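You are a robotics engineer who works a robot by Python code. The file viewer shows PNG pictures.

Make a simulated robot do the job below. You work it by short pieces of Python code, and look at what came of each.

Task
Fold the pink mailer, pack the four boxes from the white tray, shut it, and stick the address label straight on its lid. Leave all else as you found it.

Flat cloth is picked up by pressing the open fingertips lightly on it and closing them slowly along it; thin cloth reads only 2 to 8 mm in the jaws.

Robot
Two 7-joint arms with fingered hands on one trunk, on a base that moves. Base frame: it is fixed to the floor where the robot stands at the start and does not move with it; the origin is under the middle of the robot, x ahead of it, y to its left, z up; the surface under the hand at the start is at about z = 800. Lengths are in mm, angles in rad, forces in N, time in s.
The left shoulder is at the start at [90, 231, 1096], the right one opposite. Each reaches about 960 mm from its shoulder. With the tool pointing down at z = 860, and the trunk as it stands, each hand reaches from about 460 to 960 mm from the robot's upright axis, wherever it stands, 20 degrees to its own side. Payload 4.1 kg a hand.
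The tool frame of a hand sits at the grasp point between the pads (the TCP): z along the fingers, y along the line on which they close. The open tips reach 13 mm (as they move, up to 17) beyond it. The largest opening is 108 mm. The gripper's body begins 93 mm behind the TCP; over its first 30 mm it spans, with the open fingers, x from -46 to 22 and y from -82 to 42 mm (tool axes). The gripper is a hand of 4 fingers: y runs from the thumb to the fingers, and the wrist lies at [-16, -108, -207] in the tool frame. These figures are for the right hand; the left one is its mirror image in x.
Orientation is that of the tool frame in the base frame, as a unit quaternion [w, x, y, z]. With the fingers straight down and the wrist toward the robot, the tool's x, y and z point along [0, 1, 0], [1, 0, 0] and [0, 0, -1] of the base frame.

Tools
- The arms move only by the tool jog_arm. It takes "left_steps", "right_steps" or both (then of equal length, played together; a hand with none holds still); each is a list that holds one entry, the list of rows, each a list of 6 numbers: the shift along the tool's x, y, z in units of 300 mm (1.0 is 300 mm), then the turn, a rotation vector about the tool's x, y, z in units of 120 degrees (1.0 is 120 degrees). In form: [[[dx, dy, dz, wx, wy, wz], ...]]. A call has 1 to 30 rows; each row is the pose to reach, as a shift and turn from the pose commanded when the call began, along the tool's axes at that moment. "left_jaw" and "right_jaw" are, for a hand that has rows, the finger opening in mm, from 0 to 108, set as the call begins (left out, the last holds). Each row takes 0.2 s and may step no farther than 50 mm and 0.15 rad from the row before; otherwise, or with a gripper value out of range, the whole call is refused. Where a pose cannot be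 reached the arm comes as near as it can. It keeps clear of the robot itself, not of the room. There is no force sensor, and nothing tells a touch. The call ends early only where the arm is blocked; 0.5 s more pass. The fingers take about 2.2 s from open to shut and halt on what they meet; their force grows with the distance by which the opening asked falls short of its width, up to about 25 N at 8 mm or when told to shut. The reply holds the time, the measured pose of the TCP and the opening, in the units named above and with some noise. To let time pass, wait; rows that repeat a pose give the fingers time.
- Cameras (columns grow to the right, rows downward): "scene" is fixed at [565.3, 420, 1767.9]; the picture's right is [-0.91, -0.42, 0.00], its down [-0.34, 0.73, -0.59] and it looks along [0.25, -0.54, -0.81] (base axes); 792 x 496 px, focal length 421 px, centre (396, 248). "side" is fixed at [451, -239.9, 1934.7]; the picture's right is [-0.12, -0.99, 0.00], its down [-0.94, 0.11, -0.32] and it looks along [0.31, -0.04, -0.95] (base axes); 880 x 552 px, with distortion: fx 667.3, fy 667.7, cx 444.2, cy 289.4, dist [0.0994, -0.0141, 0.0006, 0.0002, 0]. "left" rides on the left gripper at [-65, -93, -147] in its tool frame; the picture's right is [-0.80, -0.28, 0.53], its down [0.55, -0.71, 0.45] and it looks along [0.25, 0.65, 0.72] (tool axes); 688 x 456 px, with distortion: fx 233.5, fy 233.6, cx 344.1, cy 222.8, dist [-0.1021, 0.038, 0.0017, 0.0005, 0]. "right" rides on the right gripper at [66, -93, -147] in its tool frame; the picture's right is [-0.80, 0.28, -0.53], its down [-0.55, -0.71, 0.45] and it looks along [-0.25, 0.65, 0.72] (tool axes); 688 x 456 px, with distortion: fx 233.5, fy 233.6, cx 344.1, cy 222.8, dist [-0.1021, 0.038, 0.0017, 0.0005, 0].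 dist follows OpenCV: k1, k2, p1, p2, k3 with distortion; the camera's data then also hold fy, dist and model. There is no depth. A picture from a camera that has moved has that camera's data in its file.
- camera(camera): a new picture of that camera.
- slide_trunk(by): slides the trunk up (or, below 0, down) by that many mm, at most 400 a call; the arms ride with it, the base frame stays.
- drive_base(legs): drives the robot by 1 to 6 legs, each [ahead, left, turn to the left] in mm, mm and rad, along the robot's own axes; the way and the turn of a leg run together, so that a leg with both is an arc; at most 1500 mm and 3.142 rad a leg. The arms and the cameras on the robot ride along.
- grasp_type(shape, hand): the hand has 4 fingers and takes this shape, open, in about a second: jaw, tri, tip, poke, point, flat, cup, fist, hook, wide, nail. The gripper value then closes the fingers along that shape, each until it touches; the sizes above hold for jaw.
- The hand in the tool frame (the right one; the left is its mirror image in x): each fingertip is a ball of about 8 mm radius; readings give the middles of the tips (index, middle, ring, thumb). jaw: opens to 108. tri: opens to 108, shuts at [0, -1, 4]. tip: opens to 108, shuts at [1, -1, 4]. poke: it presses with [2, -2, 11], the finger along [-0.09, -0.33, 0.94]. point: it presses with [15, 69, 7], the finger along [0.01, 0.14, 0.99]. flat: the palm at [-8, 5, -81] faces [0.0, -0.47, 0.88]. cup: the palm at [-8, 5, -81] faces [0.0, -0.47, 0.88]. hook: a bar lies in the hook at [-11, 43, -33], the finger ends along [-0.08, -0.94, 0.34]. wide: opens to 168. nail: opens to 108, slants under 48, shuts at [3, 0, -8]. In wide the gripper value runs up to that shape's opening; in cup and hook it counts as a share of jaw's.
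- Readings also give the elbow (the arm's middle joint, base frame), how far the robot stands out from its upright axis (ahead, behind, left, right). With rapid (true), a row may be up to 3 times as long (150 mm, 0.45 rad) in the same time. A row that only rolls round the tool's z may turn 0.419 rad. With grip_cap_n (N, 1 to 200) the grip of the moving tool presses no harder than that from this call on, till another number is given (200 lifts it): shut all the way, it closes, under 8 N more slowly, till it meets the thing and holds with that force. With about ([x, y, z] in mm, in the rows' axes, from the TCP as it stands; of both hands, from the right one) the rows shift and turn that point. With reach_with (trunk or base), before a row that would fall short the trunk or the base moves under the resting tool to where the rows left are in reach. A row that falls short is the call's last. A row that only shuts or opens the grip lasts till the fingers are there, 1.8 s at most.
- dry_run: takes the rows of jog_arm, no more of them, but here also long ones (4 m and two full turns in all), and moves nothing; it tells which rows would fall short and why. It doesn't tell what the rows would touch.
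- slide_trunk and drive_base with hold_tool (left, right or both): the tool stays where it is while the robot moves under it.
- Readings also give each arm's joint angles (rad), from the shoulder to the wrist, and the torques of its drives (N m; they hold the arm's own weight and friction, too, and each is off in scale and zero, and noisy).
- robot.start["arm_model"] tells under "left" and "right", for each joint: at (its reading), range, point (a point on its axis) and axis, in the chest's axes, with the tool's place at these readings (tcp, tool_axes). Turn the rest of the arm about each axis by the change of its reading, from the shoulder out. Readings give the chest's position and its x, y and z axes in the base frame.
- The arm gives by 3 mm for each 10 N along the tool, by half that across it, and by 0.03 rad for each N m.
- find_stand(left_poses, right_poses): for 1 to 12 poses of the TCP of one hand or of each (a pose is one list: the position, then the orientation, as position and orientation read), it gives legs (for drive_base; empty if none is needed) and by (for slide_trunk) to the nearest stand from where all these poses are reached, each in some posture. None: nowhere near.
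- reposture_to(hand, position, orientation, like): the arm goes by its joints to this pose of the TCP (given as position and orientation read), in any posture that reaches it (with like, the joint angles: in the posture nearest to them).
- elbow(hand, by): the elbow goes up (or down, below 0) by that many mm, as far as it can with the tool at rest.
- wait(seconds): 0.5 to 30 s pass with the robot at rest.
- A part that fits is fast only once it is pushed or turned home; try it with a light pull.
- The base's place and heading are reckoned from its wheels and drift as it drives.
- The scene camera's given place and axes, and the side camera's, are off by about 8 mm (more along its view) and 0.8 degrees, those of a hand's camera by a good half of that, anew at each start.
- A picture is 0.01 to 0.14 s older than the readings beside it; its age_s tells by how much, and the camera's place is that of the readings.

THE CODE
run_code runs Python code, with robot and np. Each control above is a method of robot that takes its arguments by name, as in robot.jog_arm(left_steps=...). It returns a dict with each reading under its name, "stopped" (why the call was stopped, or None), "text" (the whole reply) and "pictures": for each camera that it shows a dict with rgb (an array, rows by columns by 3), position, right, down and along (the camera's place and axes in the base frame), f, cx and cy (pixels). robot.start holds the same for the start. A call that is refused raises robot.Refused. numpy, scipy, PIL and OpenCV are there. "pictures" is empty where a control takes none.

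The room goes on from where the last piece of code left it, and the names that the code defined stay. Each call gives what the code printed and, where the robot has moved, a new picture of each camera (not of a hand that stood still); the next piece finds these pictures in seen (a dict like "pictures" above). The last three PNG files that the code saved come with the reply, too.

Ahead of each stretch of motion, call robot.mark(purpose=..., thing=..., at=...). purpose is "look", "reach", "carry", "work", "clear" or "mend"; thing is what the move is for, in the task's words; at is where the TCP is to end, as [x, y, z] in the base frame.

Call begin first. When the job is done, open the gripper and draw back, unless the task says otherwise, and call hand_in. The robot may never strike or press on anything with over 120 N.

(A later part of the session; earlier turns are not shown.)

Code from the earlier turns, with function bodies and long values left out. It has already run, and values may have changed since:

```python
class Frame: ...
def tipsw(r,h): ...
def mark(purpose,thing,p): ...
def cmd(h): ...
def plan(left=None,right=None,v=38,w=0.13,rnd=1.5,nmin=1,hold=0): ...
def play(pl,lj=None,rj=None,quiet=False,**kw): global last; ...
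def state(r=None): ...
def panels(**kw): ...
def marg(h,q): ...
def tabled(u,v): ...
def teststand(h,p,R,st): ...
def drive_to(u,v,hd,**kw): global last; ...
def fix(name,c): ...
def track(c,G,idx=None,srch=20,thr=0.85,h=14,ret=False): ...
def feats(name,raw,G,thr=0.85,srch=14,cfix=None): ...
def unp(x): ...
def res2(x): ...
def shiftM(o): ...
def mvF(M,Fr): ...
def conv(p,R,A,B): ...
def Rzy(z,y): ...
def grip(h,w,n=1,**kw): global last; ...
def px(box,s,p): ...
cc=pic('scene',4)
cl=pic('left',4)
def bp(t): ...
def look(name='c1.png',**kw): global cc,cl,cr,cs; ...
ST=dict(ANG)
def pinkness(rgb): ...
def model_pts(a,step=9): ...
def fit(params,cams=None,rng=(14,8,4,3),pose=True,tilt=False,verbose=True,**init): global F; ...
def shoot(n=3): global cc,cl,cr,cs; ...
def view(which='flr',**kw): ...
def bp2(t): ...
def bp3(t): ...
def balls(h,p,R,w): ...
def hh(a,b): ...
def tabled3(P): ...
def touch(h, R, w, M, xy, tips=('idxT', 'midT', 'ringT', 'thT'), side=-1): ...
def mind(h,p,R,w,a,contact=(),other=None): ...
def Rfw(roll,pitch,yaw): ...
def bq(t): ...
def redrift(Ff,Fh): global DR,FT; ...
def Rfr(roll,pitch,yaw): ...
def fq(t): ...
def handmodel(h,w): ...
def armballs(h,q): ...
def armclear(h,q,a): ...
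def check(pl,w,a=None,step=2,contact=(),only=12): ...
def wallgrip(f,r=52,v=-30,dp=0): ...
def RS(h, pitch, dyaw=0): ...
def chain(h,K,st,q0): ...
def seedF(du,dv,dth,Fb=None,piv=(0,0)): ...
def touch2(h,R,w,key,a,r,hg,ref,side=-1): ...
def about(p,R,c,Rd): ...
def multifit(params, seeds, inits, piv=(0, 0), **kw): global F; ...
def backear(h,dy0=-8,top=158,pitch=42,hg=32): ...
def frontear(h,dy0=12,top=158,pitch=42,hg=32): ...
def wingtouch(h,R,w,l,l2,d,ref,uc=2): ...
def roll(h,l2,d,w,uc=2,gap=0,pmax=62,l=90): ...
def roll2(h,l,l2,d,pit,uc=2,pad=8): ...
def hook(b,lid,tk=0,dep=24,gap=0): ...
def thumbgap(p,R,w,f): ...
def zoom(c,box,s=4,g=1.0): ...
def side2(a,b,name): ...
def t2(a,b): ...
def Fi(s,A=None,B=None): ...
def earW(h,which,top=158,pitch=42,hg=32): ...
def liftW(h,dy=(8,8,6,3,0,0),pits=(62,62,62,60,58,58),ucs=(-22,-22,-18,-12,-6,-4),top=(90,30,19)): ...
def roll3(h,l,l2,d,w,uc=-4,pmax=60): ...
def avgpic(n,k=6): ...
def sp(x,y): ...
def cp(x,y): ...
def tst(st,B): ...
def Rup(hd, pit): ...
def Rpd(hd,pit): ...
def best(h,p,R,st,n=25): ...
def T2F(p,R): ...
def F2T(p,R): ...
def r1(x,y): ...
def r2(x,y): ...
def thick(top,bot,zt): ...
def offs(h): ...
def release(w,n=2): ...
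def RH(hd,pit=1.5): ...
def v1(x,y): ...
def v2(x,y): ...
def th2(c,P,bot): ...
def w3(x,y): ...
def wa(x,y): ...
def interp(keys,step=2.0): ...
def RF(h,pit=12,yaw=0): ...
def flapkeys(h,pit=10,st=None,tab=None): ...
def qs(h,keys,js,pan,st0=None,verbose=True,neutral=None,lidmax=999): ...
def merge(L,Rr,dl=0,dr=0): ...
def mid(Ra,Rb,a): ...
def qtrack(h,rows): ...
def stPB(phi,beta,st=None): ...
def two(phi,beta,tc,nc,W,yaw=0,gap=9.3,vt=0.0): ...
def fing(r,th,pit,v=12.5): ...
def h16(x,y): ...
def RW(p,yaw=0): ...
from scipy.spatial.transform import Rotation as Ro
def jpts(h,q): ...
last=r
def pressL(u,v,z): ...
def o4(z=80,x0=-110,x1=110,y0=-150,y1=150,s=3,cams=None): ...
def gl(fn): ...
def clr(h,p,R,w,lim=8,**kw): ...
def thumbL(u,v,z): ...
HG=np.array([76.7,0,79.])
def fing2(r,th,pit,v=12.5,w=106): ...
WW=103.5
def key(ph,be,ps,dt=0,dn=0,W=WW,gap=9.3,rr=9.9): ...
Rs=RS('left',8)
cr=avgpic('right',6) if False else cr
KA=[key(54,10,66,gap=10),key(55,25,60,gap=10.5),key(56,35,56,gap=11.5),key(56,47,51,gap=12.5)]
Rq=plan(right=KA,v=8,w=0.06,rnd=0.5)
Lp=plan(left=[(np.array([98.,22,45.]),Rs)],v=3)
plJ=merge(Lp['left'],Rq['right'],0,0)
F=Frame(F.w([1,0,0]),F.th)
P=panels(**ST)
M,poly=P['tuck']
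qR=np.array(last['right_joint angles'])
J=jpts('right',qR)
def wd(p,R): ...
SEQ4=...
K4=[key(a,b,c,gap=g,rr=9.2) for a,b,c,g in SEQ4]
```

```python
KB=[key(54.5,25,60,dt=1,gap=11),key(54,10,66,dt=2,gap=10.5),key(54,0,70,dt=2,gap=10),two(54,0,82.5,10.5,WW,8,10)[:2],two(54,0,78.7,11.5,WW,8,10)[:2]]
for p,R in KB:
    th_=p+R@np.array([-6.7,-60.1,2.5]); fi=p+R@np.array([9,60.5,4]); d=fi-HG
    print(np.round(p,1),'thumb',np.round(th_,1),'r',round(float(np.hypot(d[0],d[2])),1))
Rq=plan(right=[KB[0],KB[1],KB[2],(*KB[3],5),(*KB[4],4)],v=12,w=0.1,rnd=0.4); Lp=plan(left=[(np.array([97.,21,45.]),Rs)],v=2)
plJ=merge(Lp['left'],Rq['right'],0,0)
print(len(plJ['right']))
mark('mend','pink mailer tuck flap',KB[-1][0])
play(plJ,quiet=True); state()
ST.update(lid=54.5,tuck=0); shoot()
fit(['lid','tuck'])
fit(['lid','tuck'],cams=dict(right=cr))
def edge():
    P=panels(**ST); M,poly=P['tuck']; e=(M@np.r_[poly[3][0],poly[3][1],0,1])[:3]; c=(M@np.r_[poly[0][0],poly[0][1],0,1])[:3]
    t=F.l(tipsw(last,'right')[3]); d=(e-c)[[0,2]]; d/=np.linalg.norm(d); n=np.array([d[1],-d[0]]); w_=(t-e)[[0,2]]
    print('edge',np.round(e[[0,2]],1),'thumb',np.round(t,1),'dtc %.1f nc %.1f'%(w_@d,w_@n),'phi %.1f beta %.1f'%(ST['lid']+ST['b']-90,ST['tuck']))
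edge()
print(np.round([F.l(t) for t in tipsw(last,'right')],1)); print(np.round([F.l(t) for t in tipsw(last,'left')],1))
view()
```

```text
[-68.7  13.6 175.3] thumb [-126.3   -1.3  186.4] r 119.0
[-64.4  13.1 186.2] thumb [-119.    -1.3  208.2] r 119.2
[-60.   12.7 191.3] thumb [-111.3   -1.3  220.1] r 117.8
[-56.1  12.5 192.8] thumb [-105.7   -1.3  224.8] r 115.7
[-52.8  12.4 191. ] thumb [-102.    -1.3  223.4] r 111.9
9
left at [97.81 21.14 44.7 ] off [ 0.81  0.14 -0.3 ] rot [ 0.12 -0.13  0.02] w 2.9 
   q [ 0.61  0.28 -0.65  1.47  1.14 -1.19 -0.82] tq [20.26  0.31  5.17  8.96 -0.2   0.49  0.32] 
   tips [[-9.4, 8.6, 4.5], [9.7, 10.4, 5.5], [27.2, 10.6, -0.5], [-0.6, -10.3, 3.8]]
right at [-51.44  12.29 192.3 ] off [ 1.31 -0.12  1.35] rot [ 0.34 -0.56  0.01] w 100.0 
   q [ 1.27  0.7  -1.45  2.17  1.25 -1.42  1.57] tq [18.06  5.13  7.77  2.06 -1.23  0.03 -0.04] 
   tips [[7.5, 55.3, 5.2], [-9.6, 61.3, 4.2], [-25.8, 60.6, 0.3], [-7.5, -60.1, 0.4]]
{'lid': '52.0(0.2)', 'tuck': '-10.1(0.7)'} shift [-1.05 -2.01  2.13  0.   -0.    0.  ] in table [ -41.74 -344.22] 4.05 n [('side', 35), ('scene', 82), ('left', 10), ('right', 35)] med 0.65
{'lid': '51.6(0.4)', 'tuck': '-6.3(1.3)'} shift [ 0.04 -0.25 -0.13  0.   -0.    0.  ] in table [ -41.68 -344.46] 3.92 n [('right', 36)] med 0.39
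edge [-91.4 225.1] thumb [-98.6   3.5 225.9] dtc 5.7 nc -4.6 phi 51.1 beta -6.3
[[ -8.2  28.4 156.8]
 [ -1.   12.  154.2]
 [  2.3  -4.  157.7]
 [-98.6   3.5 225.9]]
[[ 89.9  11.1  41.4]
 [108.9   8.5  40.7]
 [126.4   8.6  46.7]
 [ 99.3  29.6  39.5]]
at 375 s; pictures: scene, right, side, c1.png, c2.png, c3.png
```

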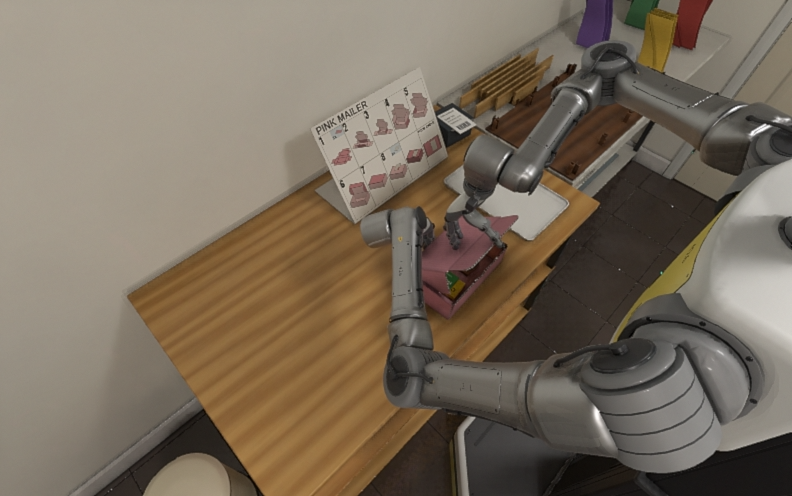

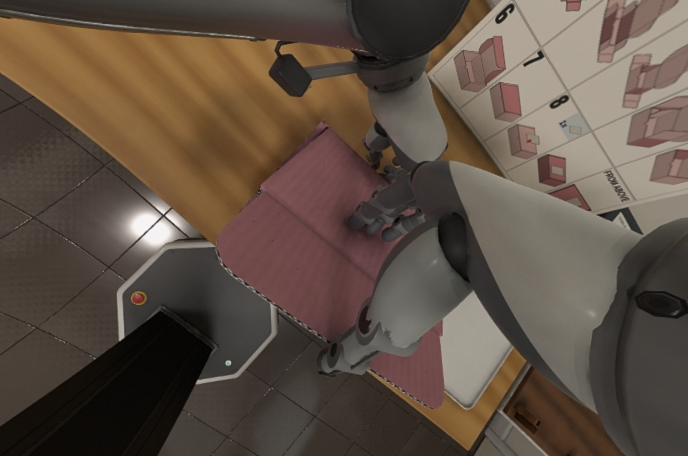

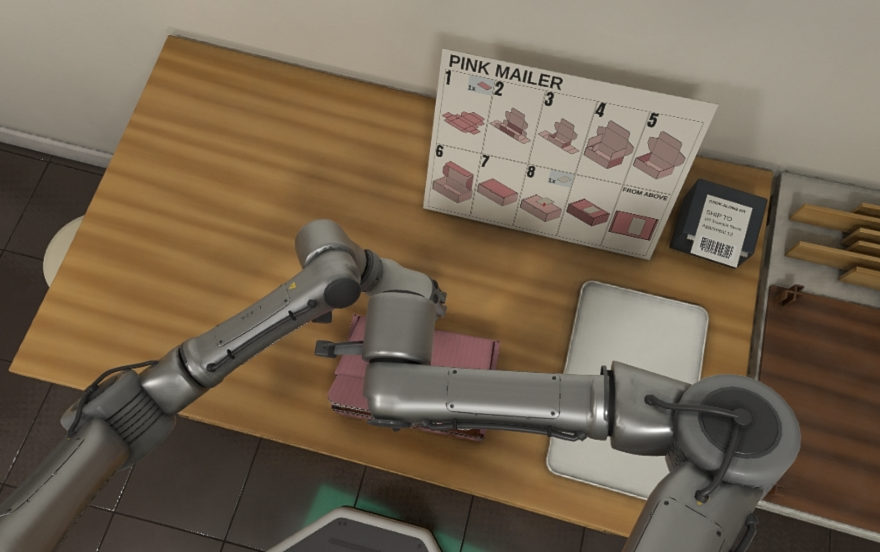

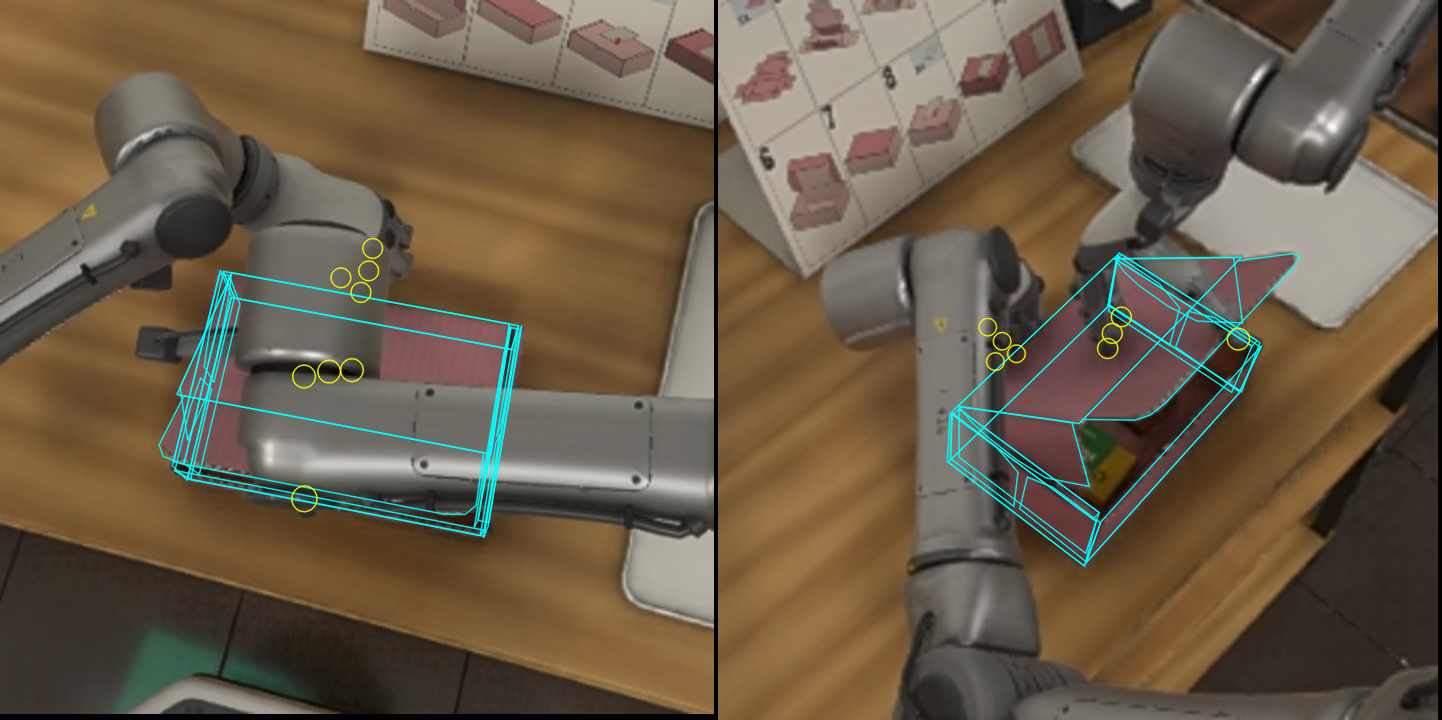

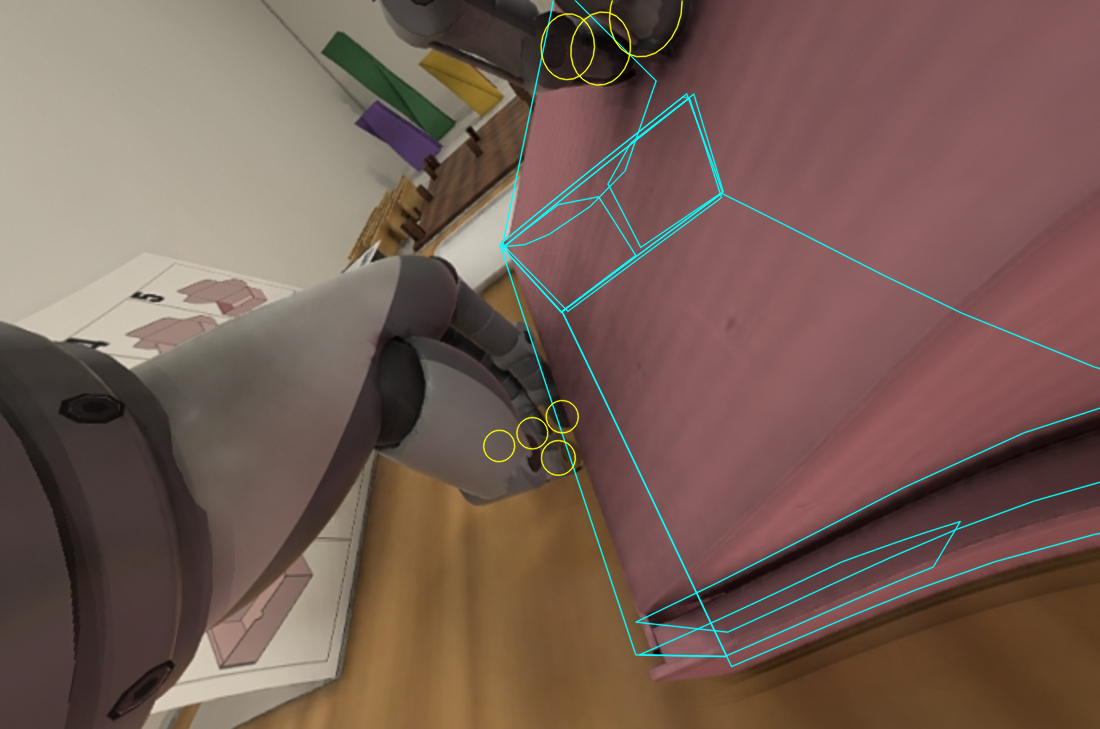

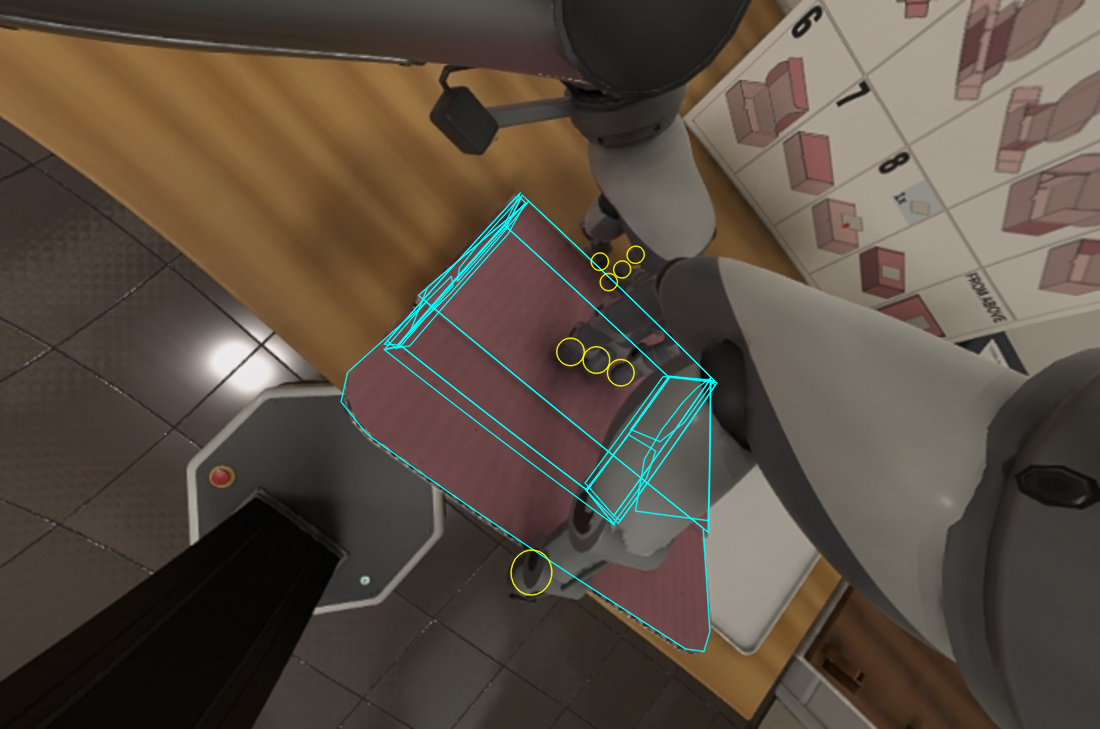

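```python
p,R=cmd('right'); th0=np.array([-6.7,-60.1,2.5]); t=p+R@th0; fi=p+R@np.array([9,60.5,4])
print(np.round(t,1), 'beyond chord',round(float(np.hypot(*(t-HG)[[0,2]])-222.6),1), 'finger r',np.hypot(*(fi-HG)[[0,2]]), 'pitch',np.degrees(np.arcsin(R[2,1])))
def keyP(ph,be,rr,gap,dl=5,vt=1.5):
    pit=-30
    for _ in range(4):
        ps=161-dl+pit-ph-be
        p,R,pit=two(ph,be,73+rr*np.sin(np.radians(ps)),rr*np.cos(np.radians(ps)),WW,7,gap,vt)
    return p,R,ps
for s in [(51.5,-7,7,8),(52,0,5.5,8),(53,10,5,8),(54,22,5,8),(55,35,5,8.5),(56,50,5.5,9),(56,70,6.5,9.5),(56,85,7,10),(56,97,7.5,10),(56,107,8,10)]:
    p,R,ps=keyP(*s); t=p+R@th0; fi=p+R@np.array([9,60.5,4])
    Lc=np.sqrt(150**2+73**2+2*150*73*np.cos(np.radians(s[1])))
    print(s,np.round(p,1),'pit %.1f psi %.0f'%(np.degrees(np.arcsin(R[2,1])),ps),np.round(t,1),'beyond %.1f r %.0f'%(np.hypot(*(t-HG)[[0,2]])-Lc,np.hypot(*(fi-HG)[[0,2]])),wd(p,R))
```

```text
[-100.9    4.5  223.4] beyond chord 6.3 finger r 110.31997093596006 pitch -35.00000000000001
(51.5, -7, 7, 8) [-48.1  12.8 195.9] pit -38.5 psi 73 [-95.5   0.2 231.3] beyond 7.3 r 111 470
(52, 0, 5.5, 8) [-52.   13.2 190.7] pit -33.2 psi 71 [-102.5    0.2  221.5] beyond 6.0 r 111 448
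(53, 10, 5, 8) [-57.9  13.6 182.9] pit -25.8 psi 67 [-111.9    0.2  206.8] beyond 5.6 r 111 416
(54, 22, 5, 8) [-62.9  14.  173.4] pit -17.0 psi 63 [-119.9    0.2  188.5] beyond 5.6 r 112 384
(55, 35, 5, 8.5) [-65.5  14.2 162.3] pit -7.7 psi 58 [-124.1    0.2  168. ] beyond 5.7 r 110 359
(56, 50, 5.5, 9) [-64.9  14.2 149.3] pit 1.7 psi 52 [-123.6    0.2  145. ] beyond 6.2 r 107 345
(56, 70, 6.5, 9.5) [-56.5  14.  135.4] pit 11.0 psi 41 [-113.8    0.2  121.5] beyond 7.2 r 98 348
(56, 85, 7, 10) [-44.9  13.9 124.7] pit 14.5 psi 30 [-101.2    0.2  107.3] beyond 7.7 r 85 361
(56, 97, 7.5, 10) [-32.6  13.9 116.5] pit 14.5 psi 18 [-88.9   0.2  99.1] beyond 8.2 r 71 375
(56, 107, 8, 10) [-20.7  13.9 110.1] pit 12.5 psi 6 [-77.6   0.2  94.7] beyond 8.7 r 56 388
at 375 s; pictures: none, as the robot has not moved
```

```python
KC=[keyP(52,2,3.8,8,vt=4.5)[:2],keyP(53,12,3.6,8,vt=4.5)[:2],keyP(54,25,3.6,8,vt=4.3)[:2]]
plK=plan(right=KC,v=7,w=0.06,rnd=0.4); print(len(plK['right']))
mark('work','pink mailer tuck flap',keyP(56,107,8,10)[0])
play(plK,quiet=True); state()
ST.update(lid=54.5,tuck=23); shoot()
Fk=F; STk=dict(ST)
fit(['lid','tuck'])
edge()
print(np.round([F.l(t) for t in tipsw(last,'right')],1)); print(np.round([F.l(t) for t in tipsw(last,'left')],1))
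view()
```

```text
7
left at [99.5 19.8 45. ] off [ 0.75 -0.02  0.  ] rot [ 0.24 -0.22  0.27] w 2.2 
   q [ 0.61  0.28 -0.65  1.46  1.14 -1.19 -0.82] tq [18.5  -0.37  4.24  9.54  0.49 -0.2   0.27] 
   tips [[-8.7, 10.2, 5.0], [9.7, 10.4, 5.5], [27.2, 10.6, -0.5], [-0.6, -10.3, 3.8]]
right at [-62.57  15.73 171.9 ] off [-0.23 -1.08  1.51] rot [ 0.13  0.53 -0.14] w 101.6 
   q [ 1.18  0.71 -1.59  2.36  0.72 -1.49  1.78] tq [18.59  5.85  8.38  1.95 -2.08 -0.51 -0.03] 
   tips [[9.0, 59.5, 3.7], [-10.1, 61.4, 3.6], [-25.8, 60.6, 0.3], [-7.5, -60.1, 0.4]]
{'lid': '58.6(0.3)', 'tuck': '5.2(1.1)'} shift [6.54 1.89 1.75 0.   0.   0.  ] in table [ -35.28 -342.13] 5.67 n [('side', 50), ('scene', 61), ('left', 9), ('right', 33)] med 0.77
edge [-115.9  191.1] thumb [-125.7    3.3  187.8] dtc 7.3 nc -7.3 phi 58.1 beta 5.2
[[ -13.4   30.   152.2]
 [  -9.9   11.1  151.7]
 [  -8.4   -4.5  155.1]
 [-125.7    3.3  187.8]]
[[ 84.1   4.8  41.4]
 [102.5   3.4  41. ]
 [120.    3.   47. ]
 [ 93.5  24.8  39.8]]
at 376 s; pictures: scene, right, side, c1.png, c2.png, c3.png
```

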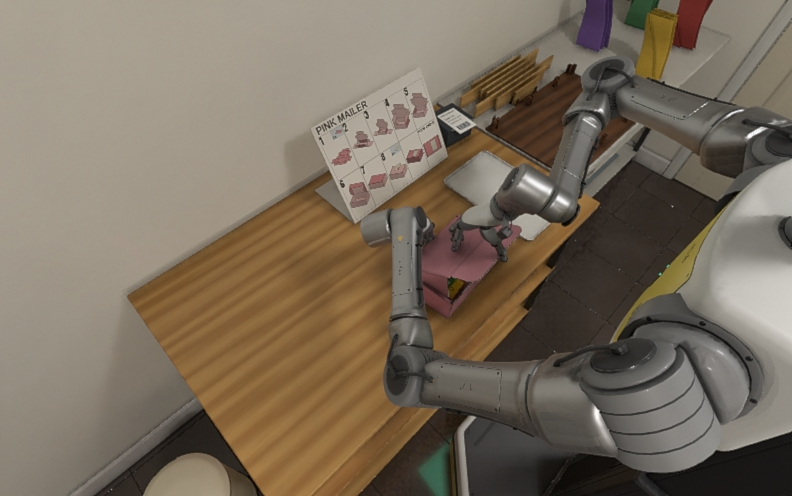

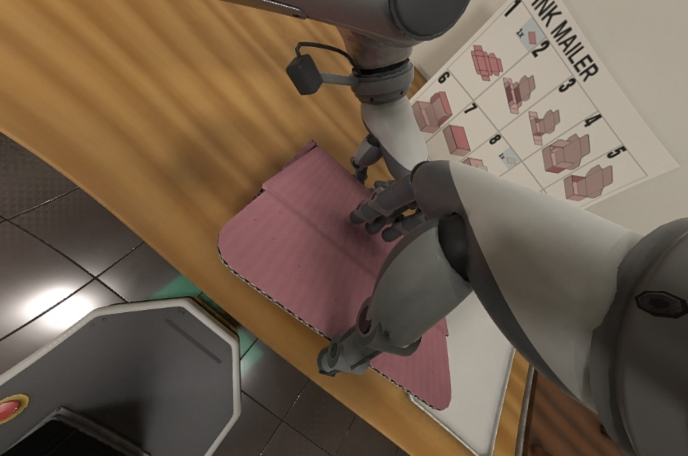

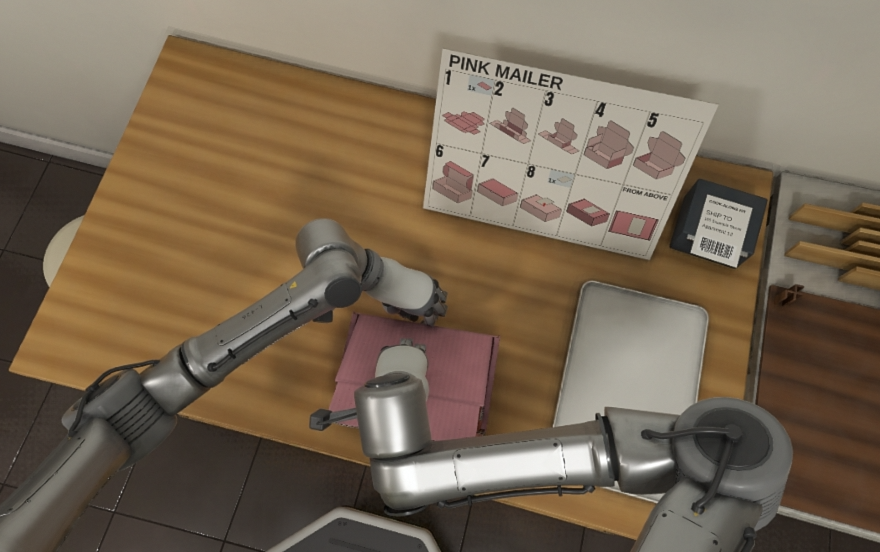

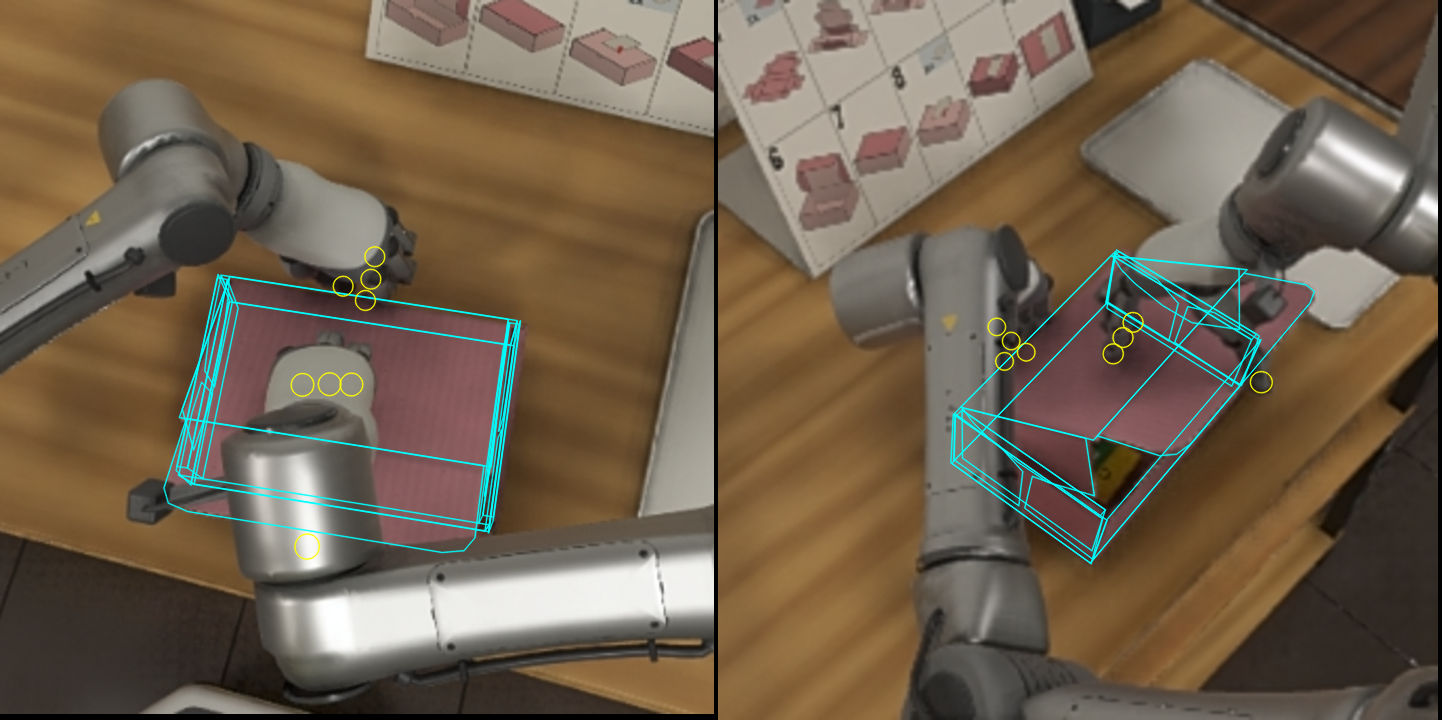

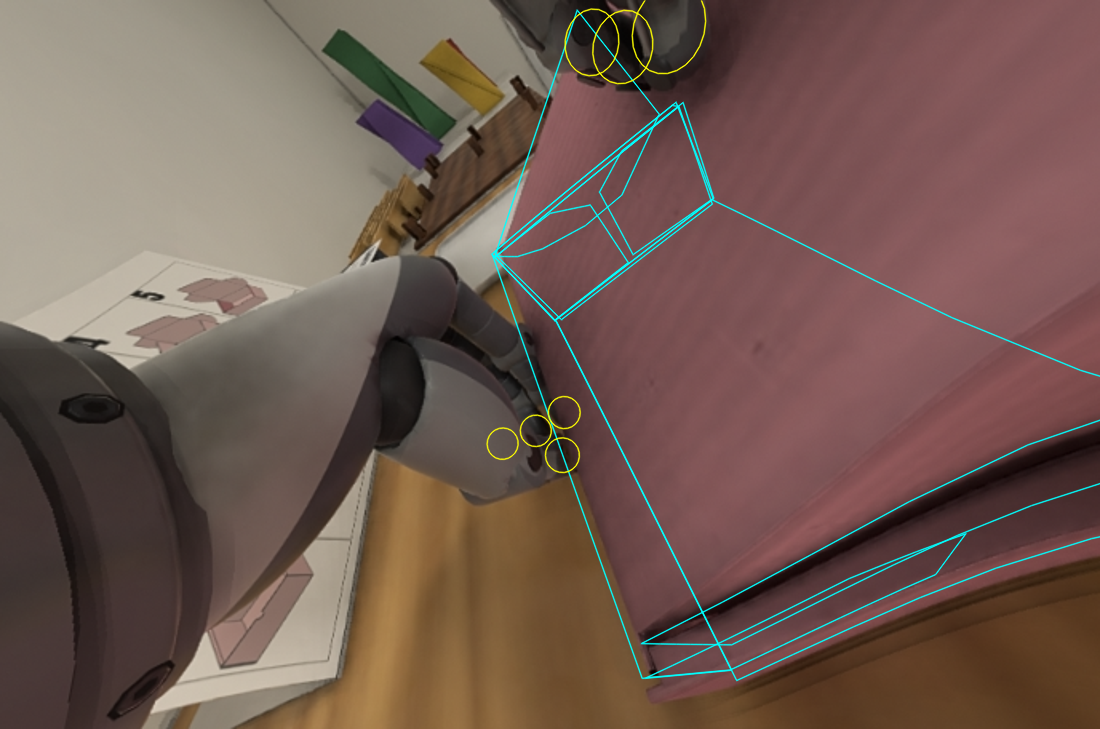

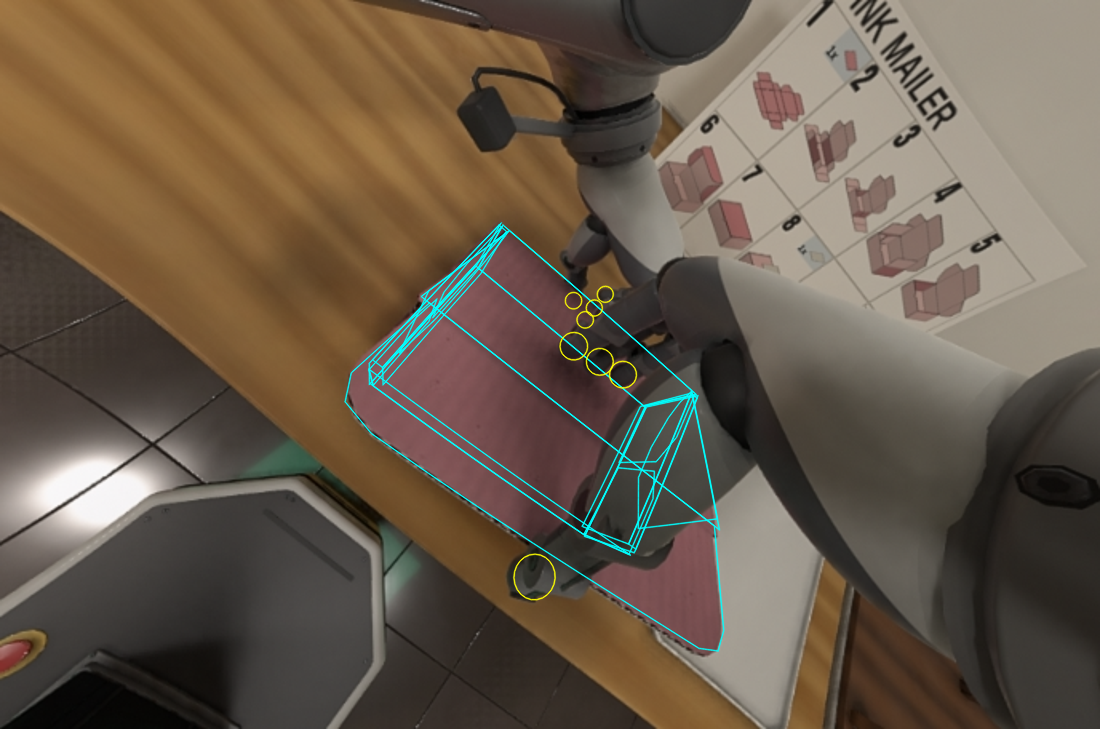

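```python
fit(['lid','tuck'],cams=dict(right=cr)); edge()
fit(['lid','tuck'],cams=dict(right=cr,left=cl,scene=cc)); edge()
p,R=cmd('right'); t=p+R@th0; print('cmd thumb',np.round(t,1),'beyond',np.hypot(*(t-HG)[[0,2]])-222.8)
def keyE(ph,be,ey,ez,gap,vt=4.3,yaw=6):
    pit=-10
    a=np.radians(ph+be); dT=np.array([-np.sin(a),np.cos(a)]); nT=np.array([np.cos(a),np.sin(a)])
    for _ in range(5):
        pr=np.radians(pit); y=np.array([np.cos(pr),np.sin(pr)]); z=np.array([np.sin(pr),-np.cos(pr)])
        o=-(ey*y+ez*z)
        p,R,pit=two(ph,be,73+o@dT,o@nT,WW,yaw,gap,vt)
    return p,R
for s in [(58,5,8.6,-5.7,14),(57,15,7.3,-5.7,12),(56,28,7,-5.7,10.5),(56,42,7,-5.7,10),(56,55,7.3,-5.7,10),(55,70,7.6,-5,10),(54,85,8,-4,10),(54,97,8,-3,10),(54,107,8,-2,10)]:
    p,R=keyE(*s); t=p+R@th0; fi=p+R@np.array([9,60.5,4])
    Lc=np.sqrt(150**2+73**2+2*150*73*np.cos(np.radians(s[1])))
    print(s,np.round(p,1),'pit %.1f'%(np.degrees(np.arcsin(R[2,1]))),np.round(t,1),'beyond %.1f r %.0f'%(np.hypot(*(t-HG)[[0,2]])-Lc,np.hypot(*(fi-HG)[[0,2]])),wd(p,R))
```

```text
{'lid': '58.1(0.4)', 'tuck': '5.9(1.3)'} shift [-1.28  0.02 -0.86  0.   -0.    0.  ] in table [ -36.56 -342.24] 4.81 n [('right', 33)] med 0.3
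edge [-115.3  191.9] thumb [-124.5    1.4  187.8] dtc 6.4 nc -7.8 phi 57.6 beta 5.9
{'lid': '58.3(0.4)', 'tuck': '4.7(1.1)'} shift [-0.35  1.15  0.63 -0.    0.    0.  ] in table [ -37.01 -341.13] 5.44 n [('right', 33), ('left', 9), ('scene', 62)] med 0.66
edge [-115.   192.6] thumb [-124.1    1.6  187.8] dtc 5.8 nc -8.4 phi 57.8 beta 4.7
cmd thumb [-124.6    3.3  183.8] beyond 4.126097127027947
(58, 5, 8.6, -5.7, 14) [-68.8  15.8 174.2] pit -16.7 [-126.1    3.   189.1] beyond 7.9 r 116 383
(57, 15, 7.3, -5.7, 12) [-69.3  15.9 169.3] pit -12.2 [-127.5    3.   179.6] beyond 6.4 r 115 371
(56, 28, 7, -5.7, 10.5) [-69.5  16.  162.3] pit -5.7 [-128.5    3.   165.8] beyond 5.6 r 114 356
(56, 42, 7, -5.7, 10) [-68.5  15.9 152. ] pit 2.5 [-127.4    3.   146.9] beyond 5.1 r 112 344
(56, 55, 7.3, -5.7, 10) [-65.   15.8 142.6] pit 9.7 [-122.8    3.   129.9] beyond 4.9 r 108 343
(55, 70, 7.6, -5, 10) [-56.3  15.7 134.1] pit 14.7 [-112.8    3.   116.4] beyond 5.2 r 100 352
(54, 85, 8, -4, 10) [-44.   15.6 125.6] pit 16.7 [-99.8   3.  105.9] beyond 6.1 r 87 365
(54, 97, 8, -3, 10) [-31.6  15.6 117.2] pit 16.0 [-87.7   3.   98.2] beyond 6.9 r 72 379
(54, 107, 8, -2, 10) [-19.7  15.7 110.8] pit 13.5 [-76.5   3.   94.3] beyond 7.6 r 57 392
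at 376 s; pictures: none, as the robot has not moved
```

```python
KD=[keyE(57,16,6.8,-9,12.5),keyE(56,30,6.8,-8.5,10.5),keyE(55.5,48,7,-8,10)]
for p,R in KD: print(np.round(p,1),np.round(p+R@th0,1),np.degrees(np.arcsin(R[2,1])),wd(p,R))
plK=plan(right=KD,v=7,w=0.06,rnd=0.4); print(len(plK['right']))
play(plK,quiet=True); state()
ST.update(lid=56,tuck=46); shoot()
Fk=F; STk=dict(ST)
multifit(['lid','tuck'],[(0,0,0)],[dict(lid=56,tuck=46),dict(lid=58,tuck=32),dict(lid=58,tuck=18),dict(lid=57,tuck=3)])
edge()
print(np.round([F.l(t) for t in tipsw(last,'right')],1)); print(np.round([F.l(t) for t in tipsw(last,'left')],1))
view()
```

```text
[-69.2  15.9 166.9] [-127.8    3.   174.7] -9.749999999999996 364
[-69.3  16.  159.4] [-128.4    3.   160.1] -3.0 351
[-66.3  15.9 147.6] [-124.7    3.   138.3] 6.5 343
7
left at [97.04 14.09 44.1 ] off [ 2.76 -0.22 -0.9 ] rot [0.29 0.39 0.68] w 3.2 
   q [ 0.61  0.28 -0.65  1.45  1.15 -1.19 -0.81] tq [15.3  -3.65  1.1  10.99  2.72 -1.82  0.3 ] 
   tips [[-8.0, 8.6, 3.6], [9.7, 10.4, 5.5], [27.2, 10.6, -0.5], [-0.6, -10.3, 3.8]]
right at [-70.56  15.03 150.6 ] off [-4.26 -0.86  3.03] rot [-0.07  1.05 -0.23] w 102.5 
   q [ 1.04  0.66 -1.8   2.39  0.08 -1.64  1.91] tq [18.75  7.38  9.46 -0.91 -2.49 -1.65 -0.1 ] 
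   tips [[9.0, 59.5, 3.7], [-10.1, 61.4, 3.6], [-25.8, 60.6, 0.3], [-7.0, -61.8, 0.9]]
{'lid': '63.8(0.3)', 'tuck': '16.0(1.1)'} shift [ 5.58 -1.62 -0.64 -0.    0.    0.  ] in table [ -31.3  -342.22] 4.8 n [('side', 63), ('scene', 49), ('left', 9), ('right', 44)] med 0.65
edge [-129.1  159.9] thumb [-136.6    2.   143.8] dtc 4.4 nc -17.2 phi 63.3 beta 16.0
[[ -18.1   31.4  152.6]
 [ -14.1   12.6  152.8]
 [ -13.5   -3.1  156. ]
 [-136.6    2.   143.8]]
[[ 82.9   8.1  41.7]
 [100.5   5.3  40. ]
 [118.1   5.3  45.8]
 [ 91.   26.5  39. ]]
at 378 s; pictures: scene, right, left, side, c1.png, c2.png, c3.png
```

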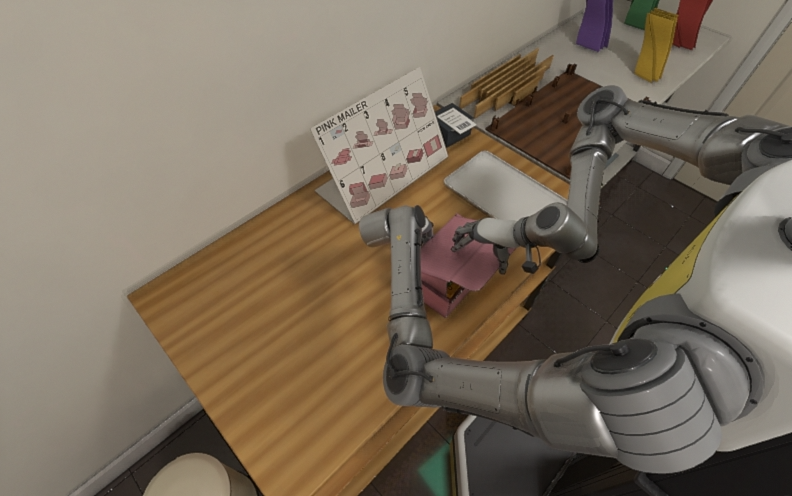

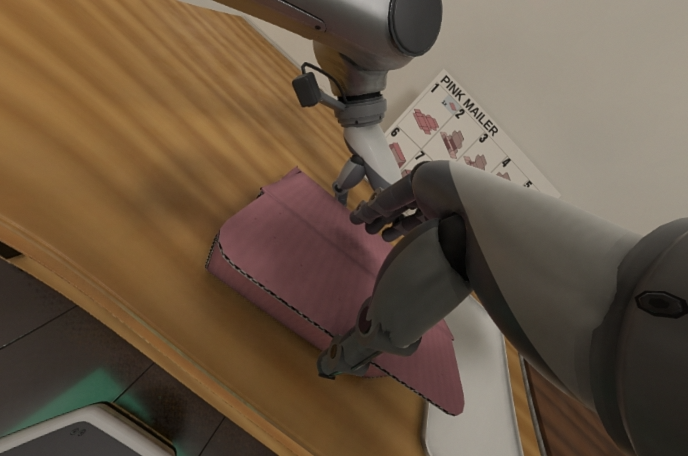

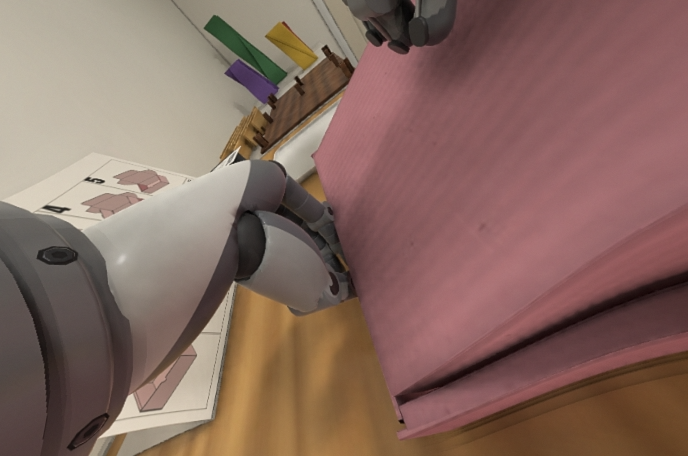

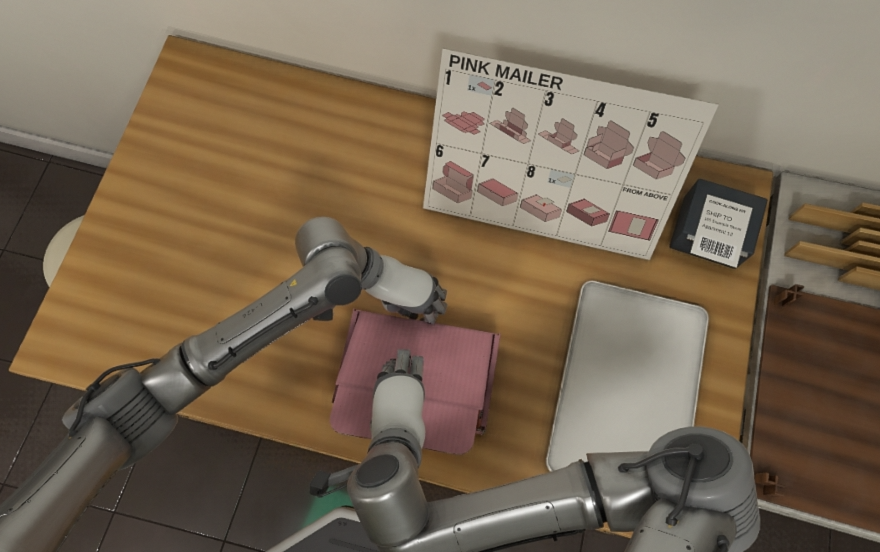

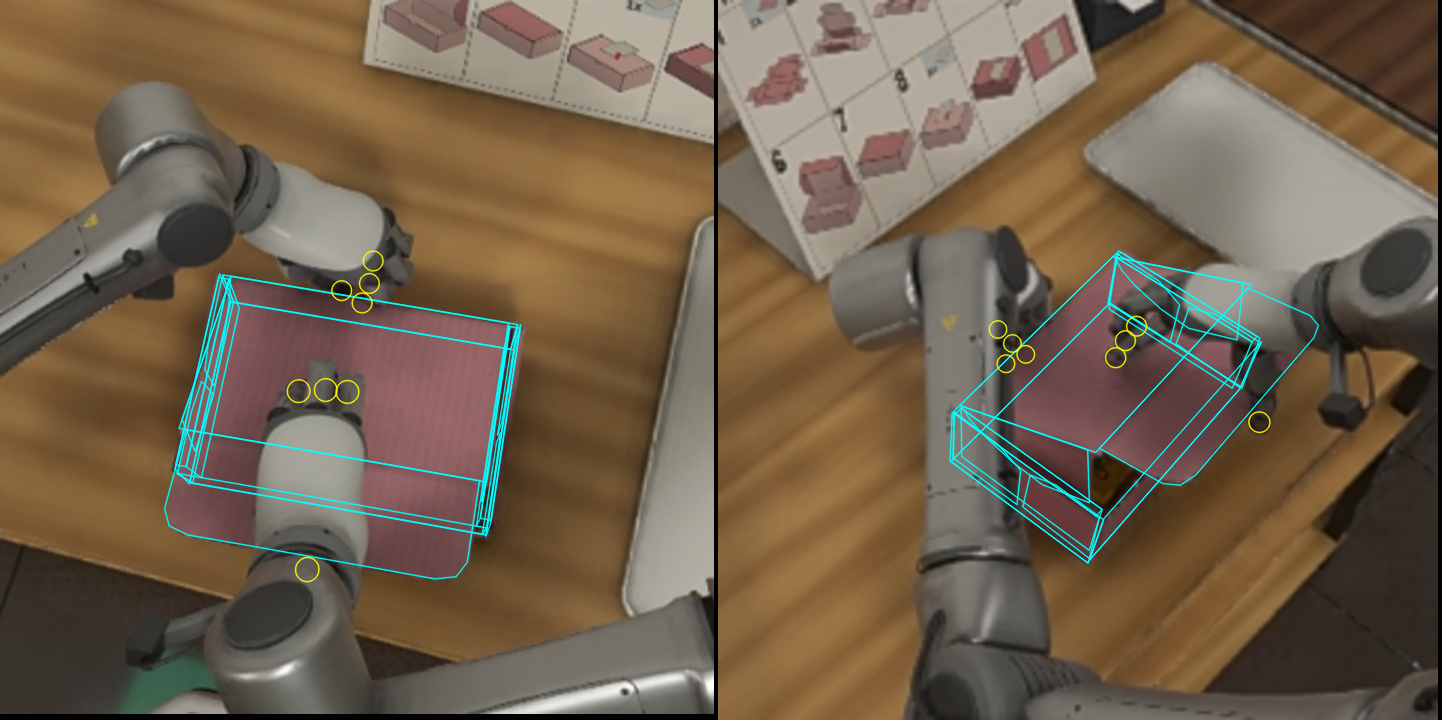

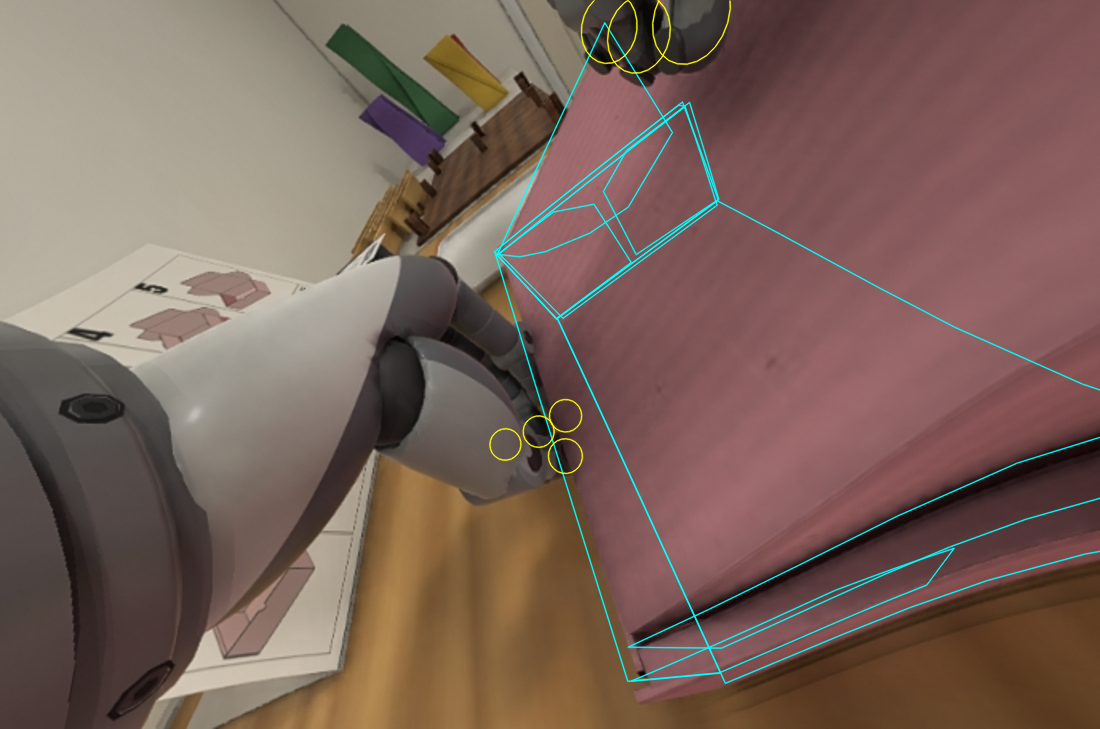

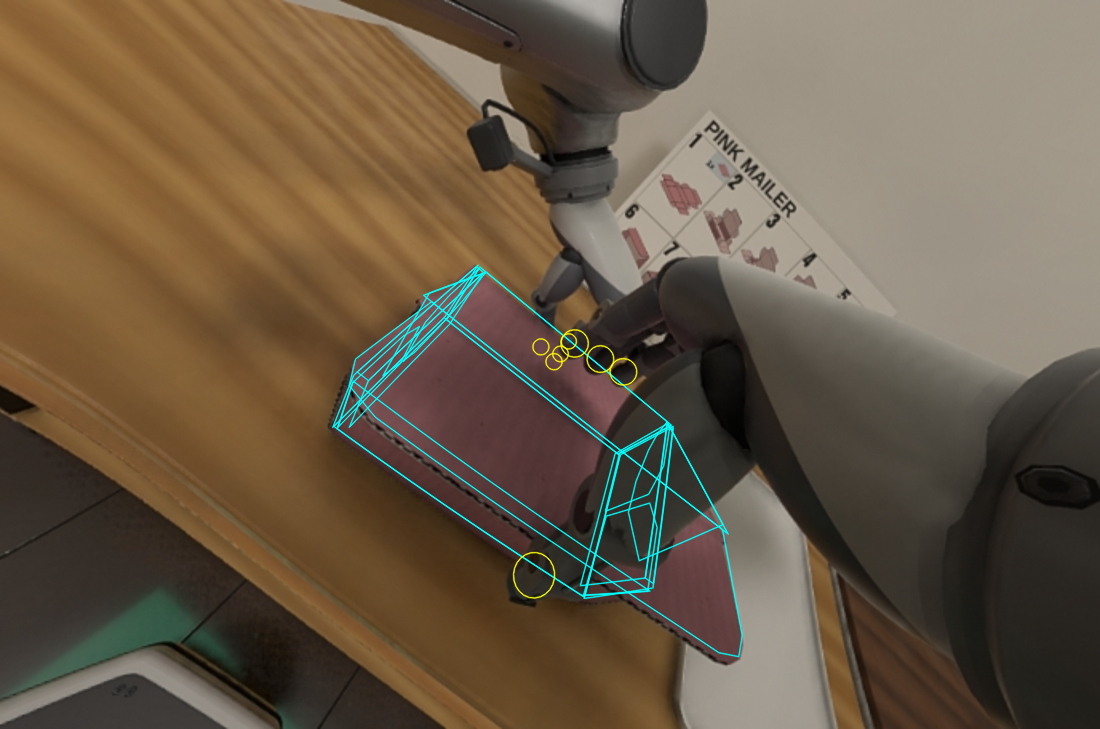

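```python
def jac(h,q,P_tab):
    m=robot.start['arm_model'][h]; A=np.array(last['chest axes']); c=np.array(last['chest position'])
    M=np.eye(3); t=np.zeros(3); Jm=[]
    for i in range(7):
        p=np.array(m['point'][i]); a=np.array(m['axis'][i]); a=a/np.linalg.norm(a)
        pw=F.l(c+A.T@(M@p+t)); aw=F.R.T@(A.T@(M@a))
        Jm.append(np.cross(aw,(P_tab-pw)/1000))
        Ri=Ro.from_rotvec(a*(q[i]-m['at'][i])).as_matrix(); t=M@(p-Ri@p)+t; M=M@Ri
    return np.array(Jm)
def frc(h,P,t0):
    q=np.array(last[h+'_joint angles']); t=np.array(last[h+'_joint torques'])-np.array(t0)
    Jm=jac(h,q,np.array(P,float)); Wt=np.diag([.3,.3,.4,.5,1,1,1])
    f_=np.linalg.lstsq(Wt@Jm,Wt@t,rcond=None)[0]
    print(h,'force on the thing',np.round(f_,1),'res',np.round(t-Jm@f_,2))
frc('left',[80,-5,78],[19.7,1.04,5.53,9.2,-0.14,0.47,0.24])
frc('right',[-129,2,160],[15.48,2.83,6.89,6.51,-1.24,-0.05,-0.02])
Fk=F; STk=dict(ST)
ST.update(b=86,lid=ST['lid']+3.5); F=Frame(F.w([-4.5,0,0]),F.th)
fit(['lid','tuck','b','f']); edge()
fit(['lid','tuck','b','f'],tilt=True)
a=zoom(cr,(190,150,480,430),3,1.6); b=zoom(avgpic('scene',6),(400,200,530,330),6,1.6); side2(a,b,'z1.png')
```

```text
left force on the thing [-15.4  -0.1   1.6] res [ 0.22  0.01  0.23 -0.36  0.17 -0.    0.01]
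right force on the thing [17.8 -1.3 -6.9] res [-0.3   0.1   0.19  0.01  0.02 -0.03  0.1 ]
{'lid': '64.7(0.6)', 'tuck': '16.1(1.1)', 'b': '88.7(0.4)', 'f': '87.0(0.6)'} shift [3.94 0.12 0.02 0.   0.   0.  ] in table [ -31.86 -342.15] 4.82 n [('side', 65), ('scene', 48), ('left', 8), ('right', 44)] med 0.53
edge [-128.2  159.4] thumb [-136.     1.9  143.8] dtc 4.9 nc -16.7 phi 63.4 beta 16.1
{'lid': '66.3(1.3)', 'tuck': '16.4(1.5)', 'b': '92.1(1.0)', 'f': '80.5(0.8)'} shift [-1.54  0.27  0.24  7.25  4.78  0.5 ] in table [ -33.42 -342.01] 5.06 n [('side', 65), ('scene', 46), ('left', 7), ('right', 40)] med 0.56
at 378 s; pictures: z1.png
```

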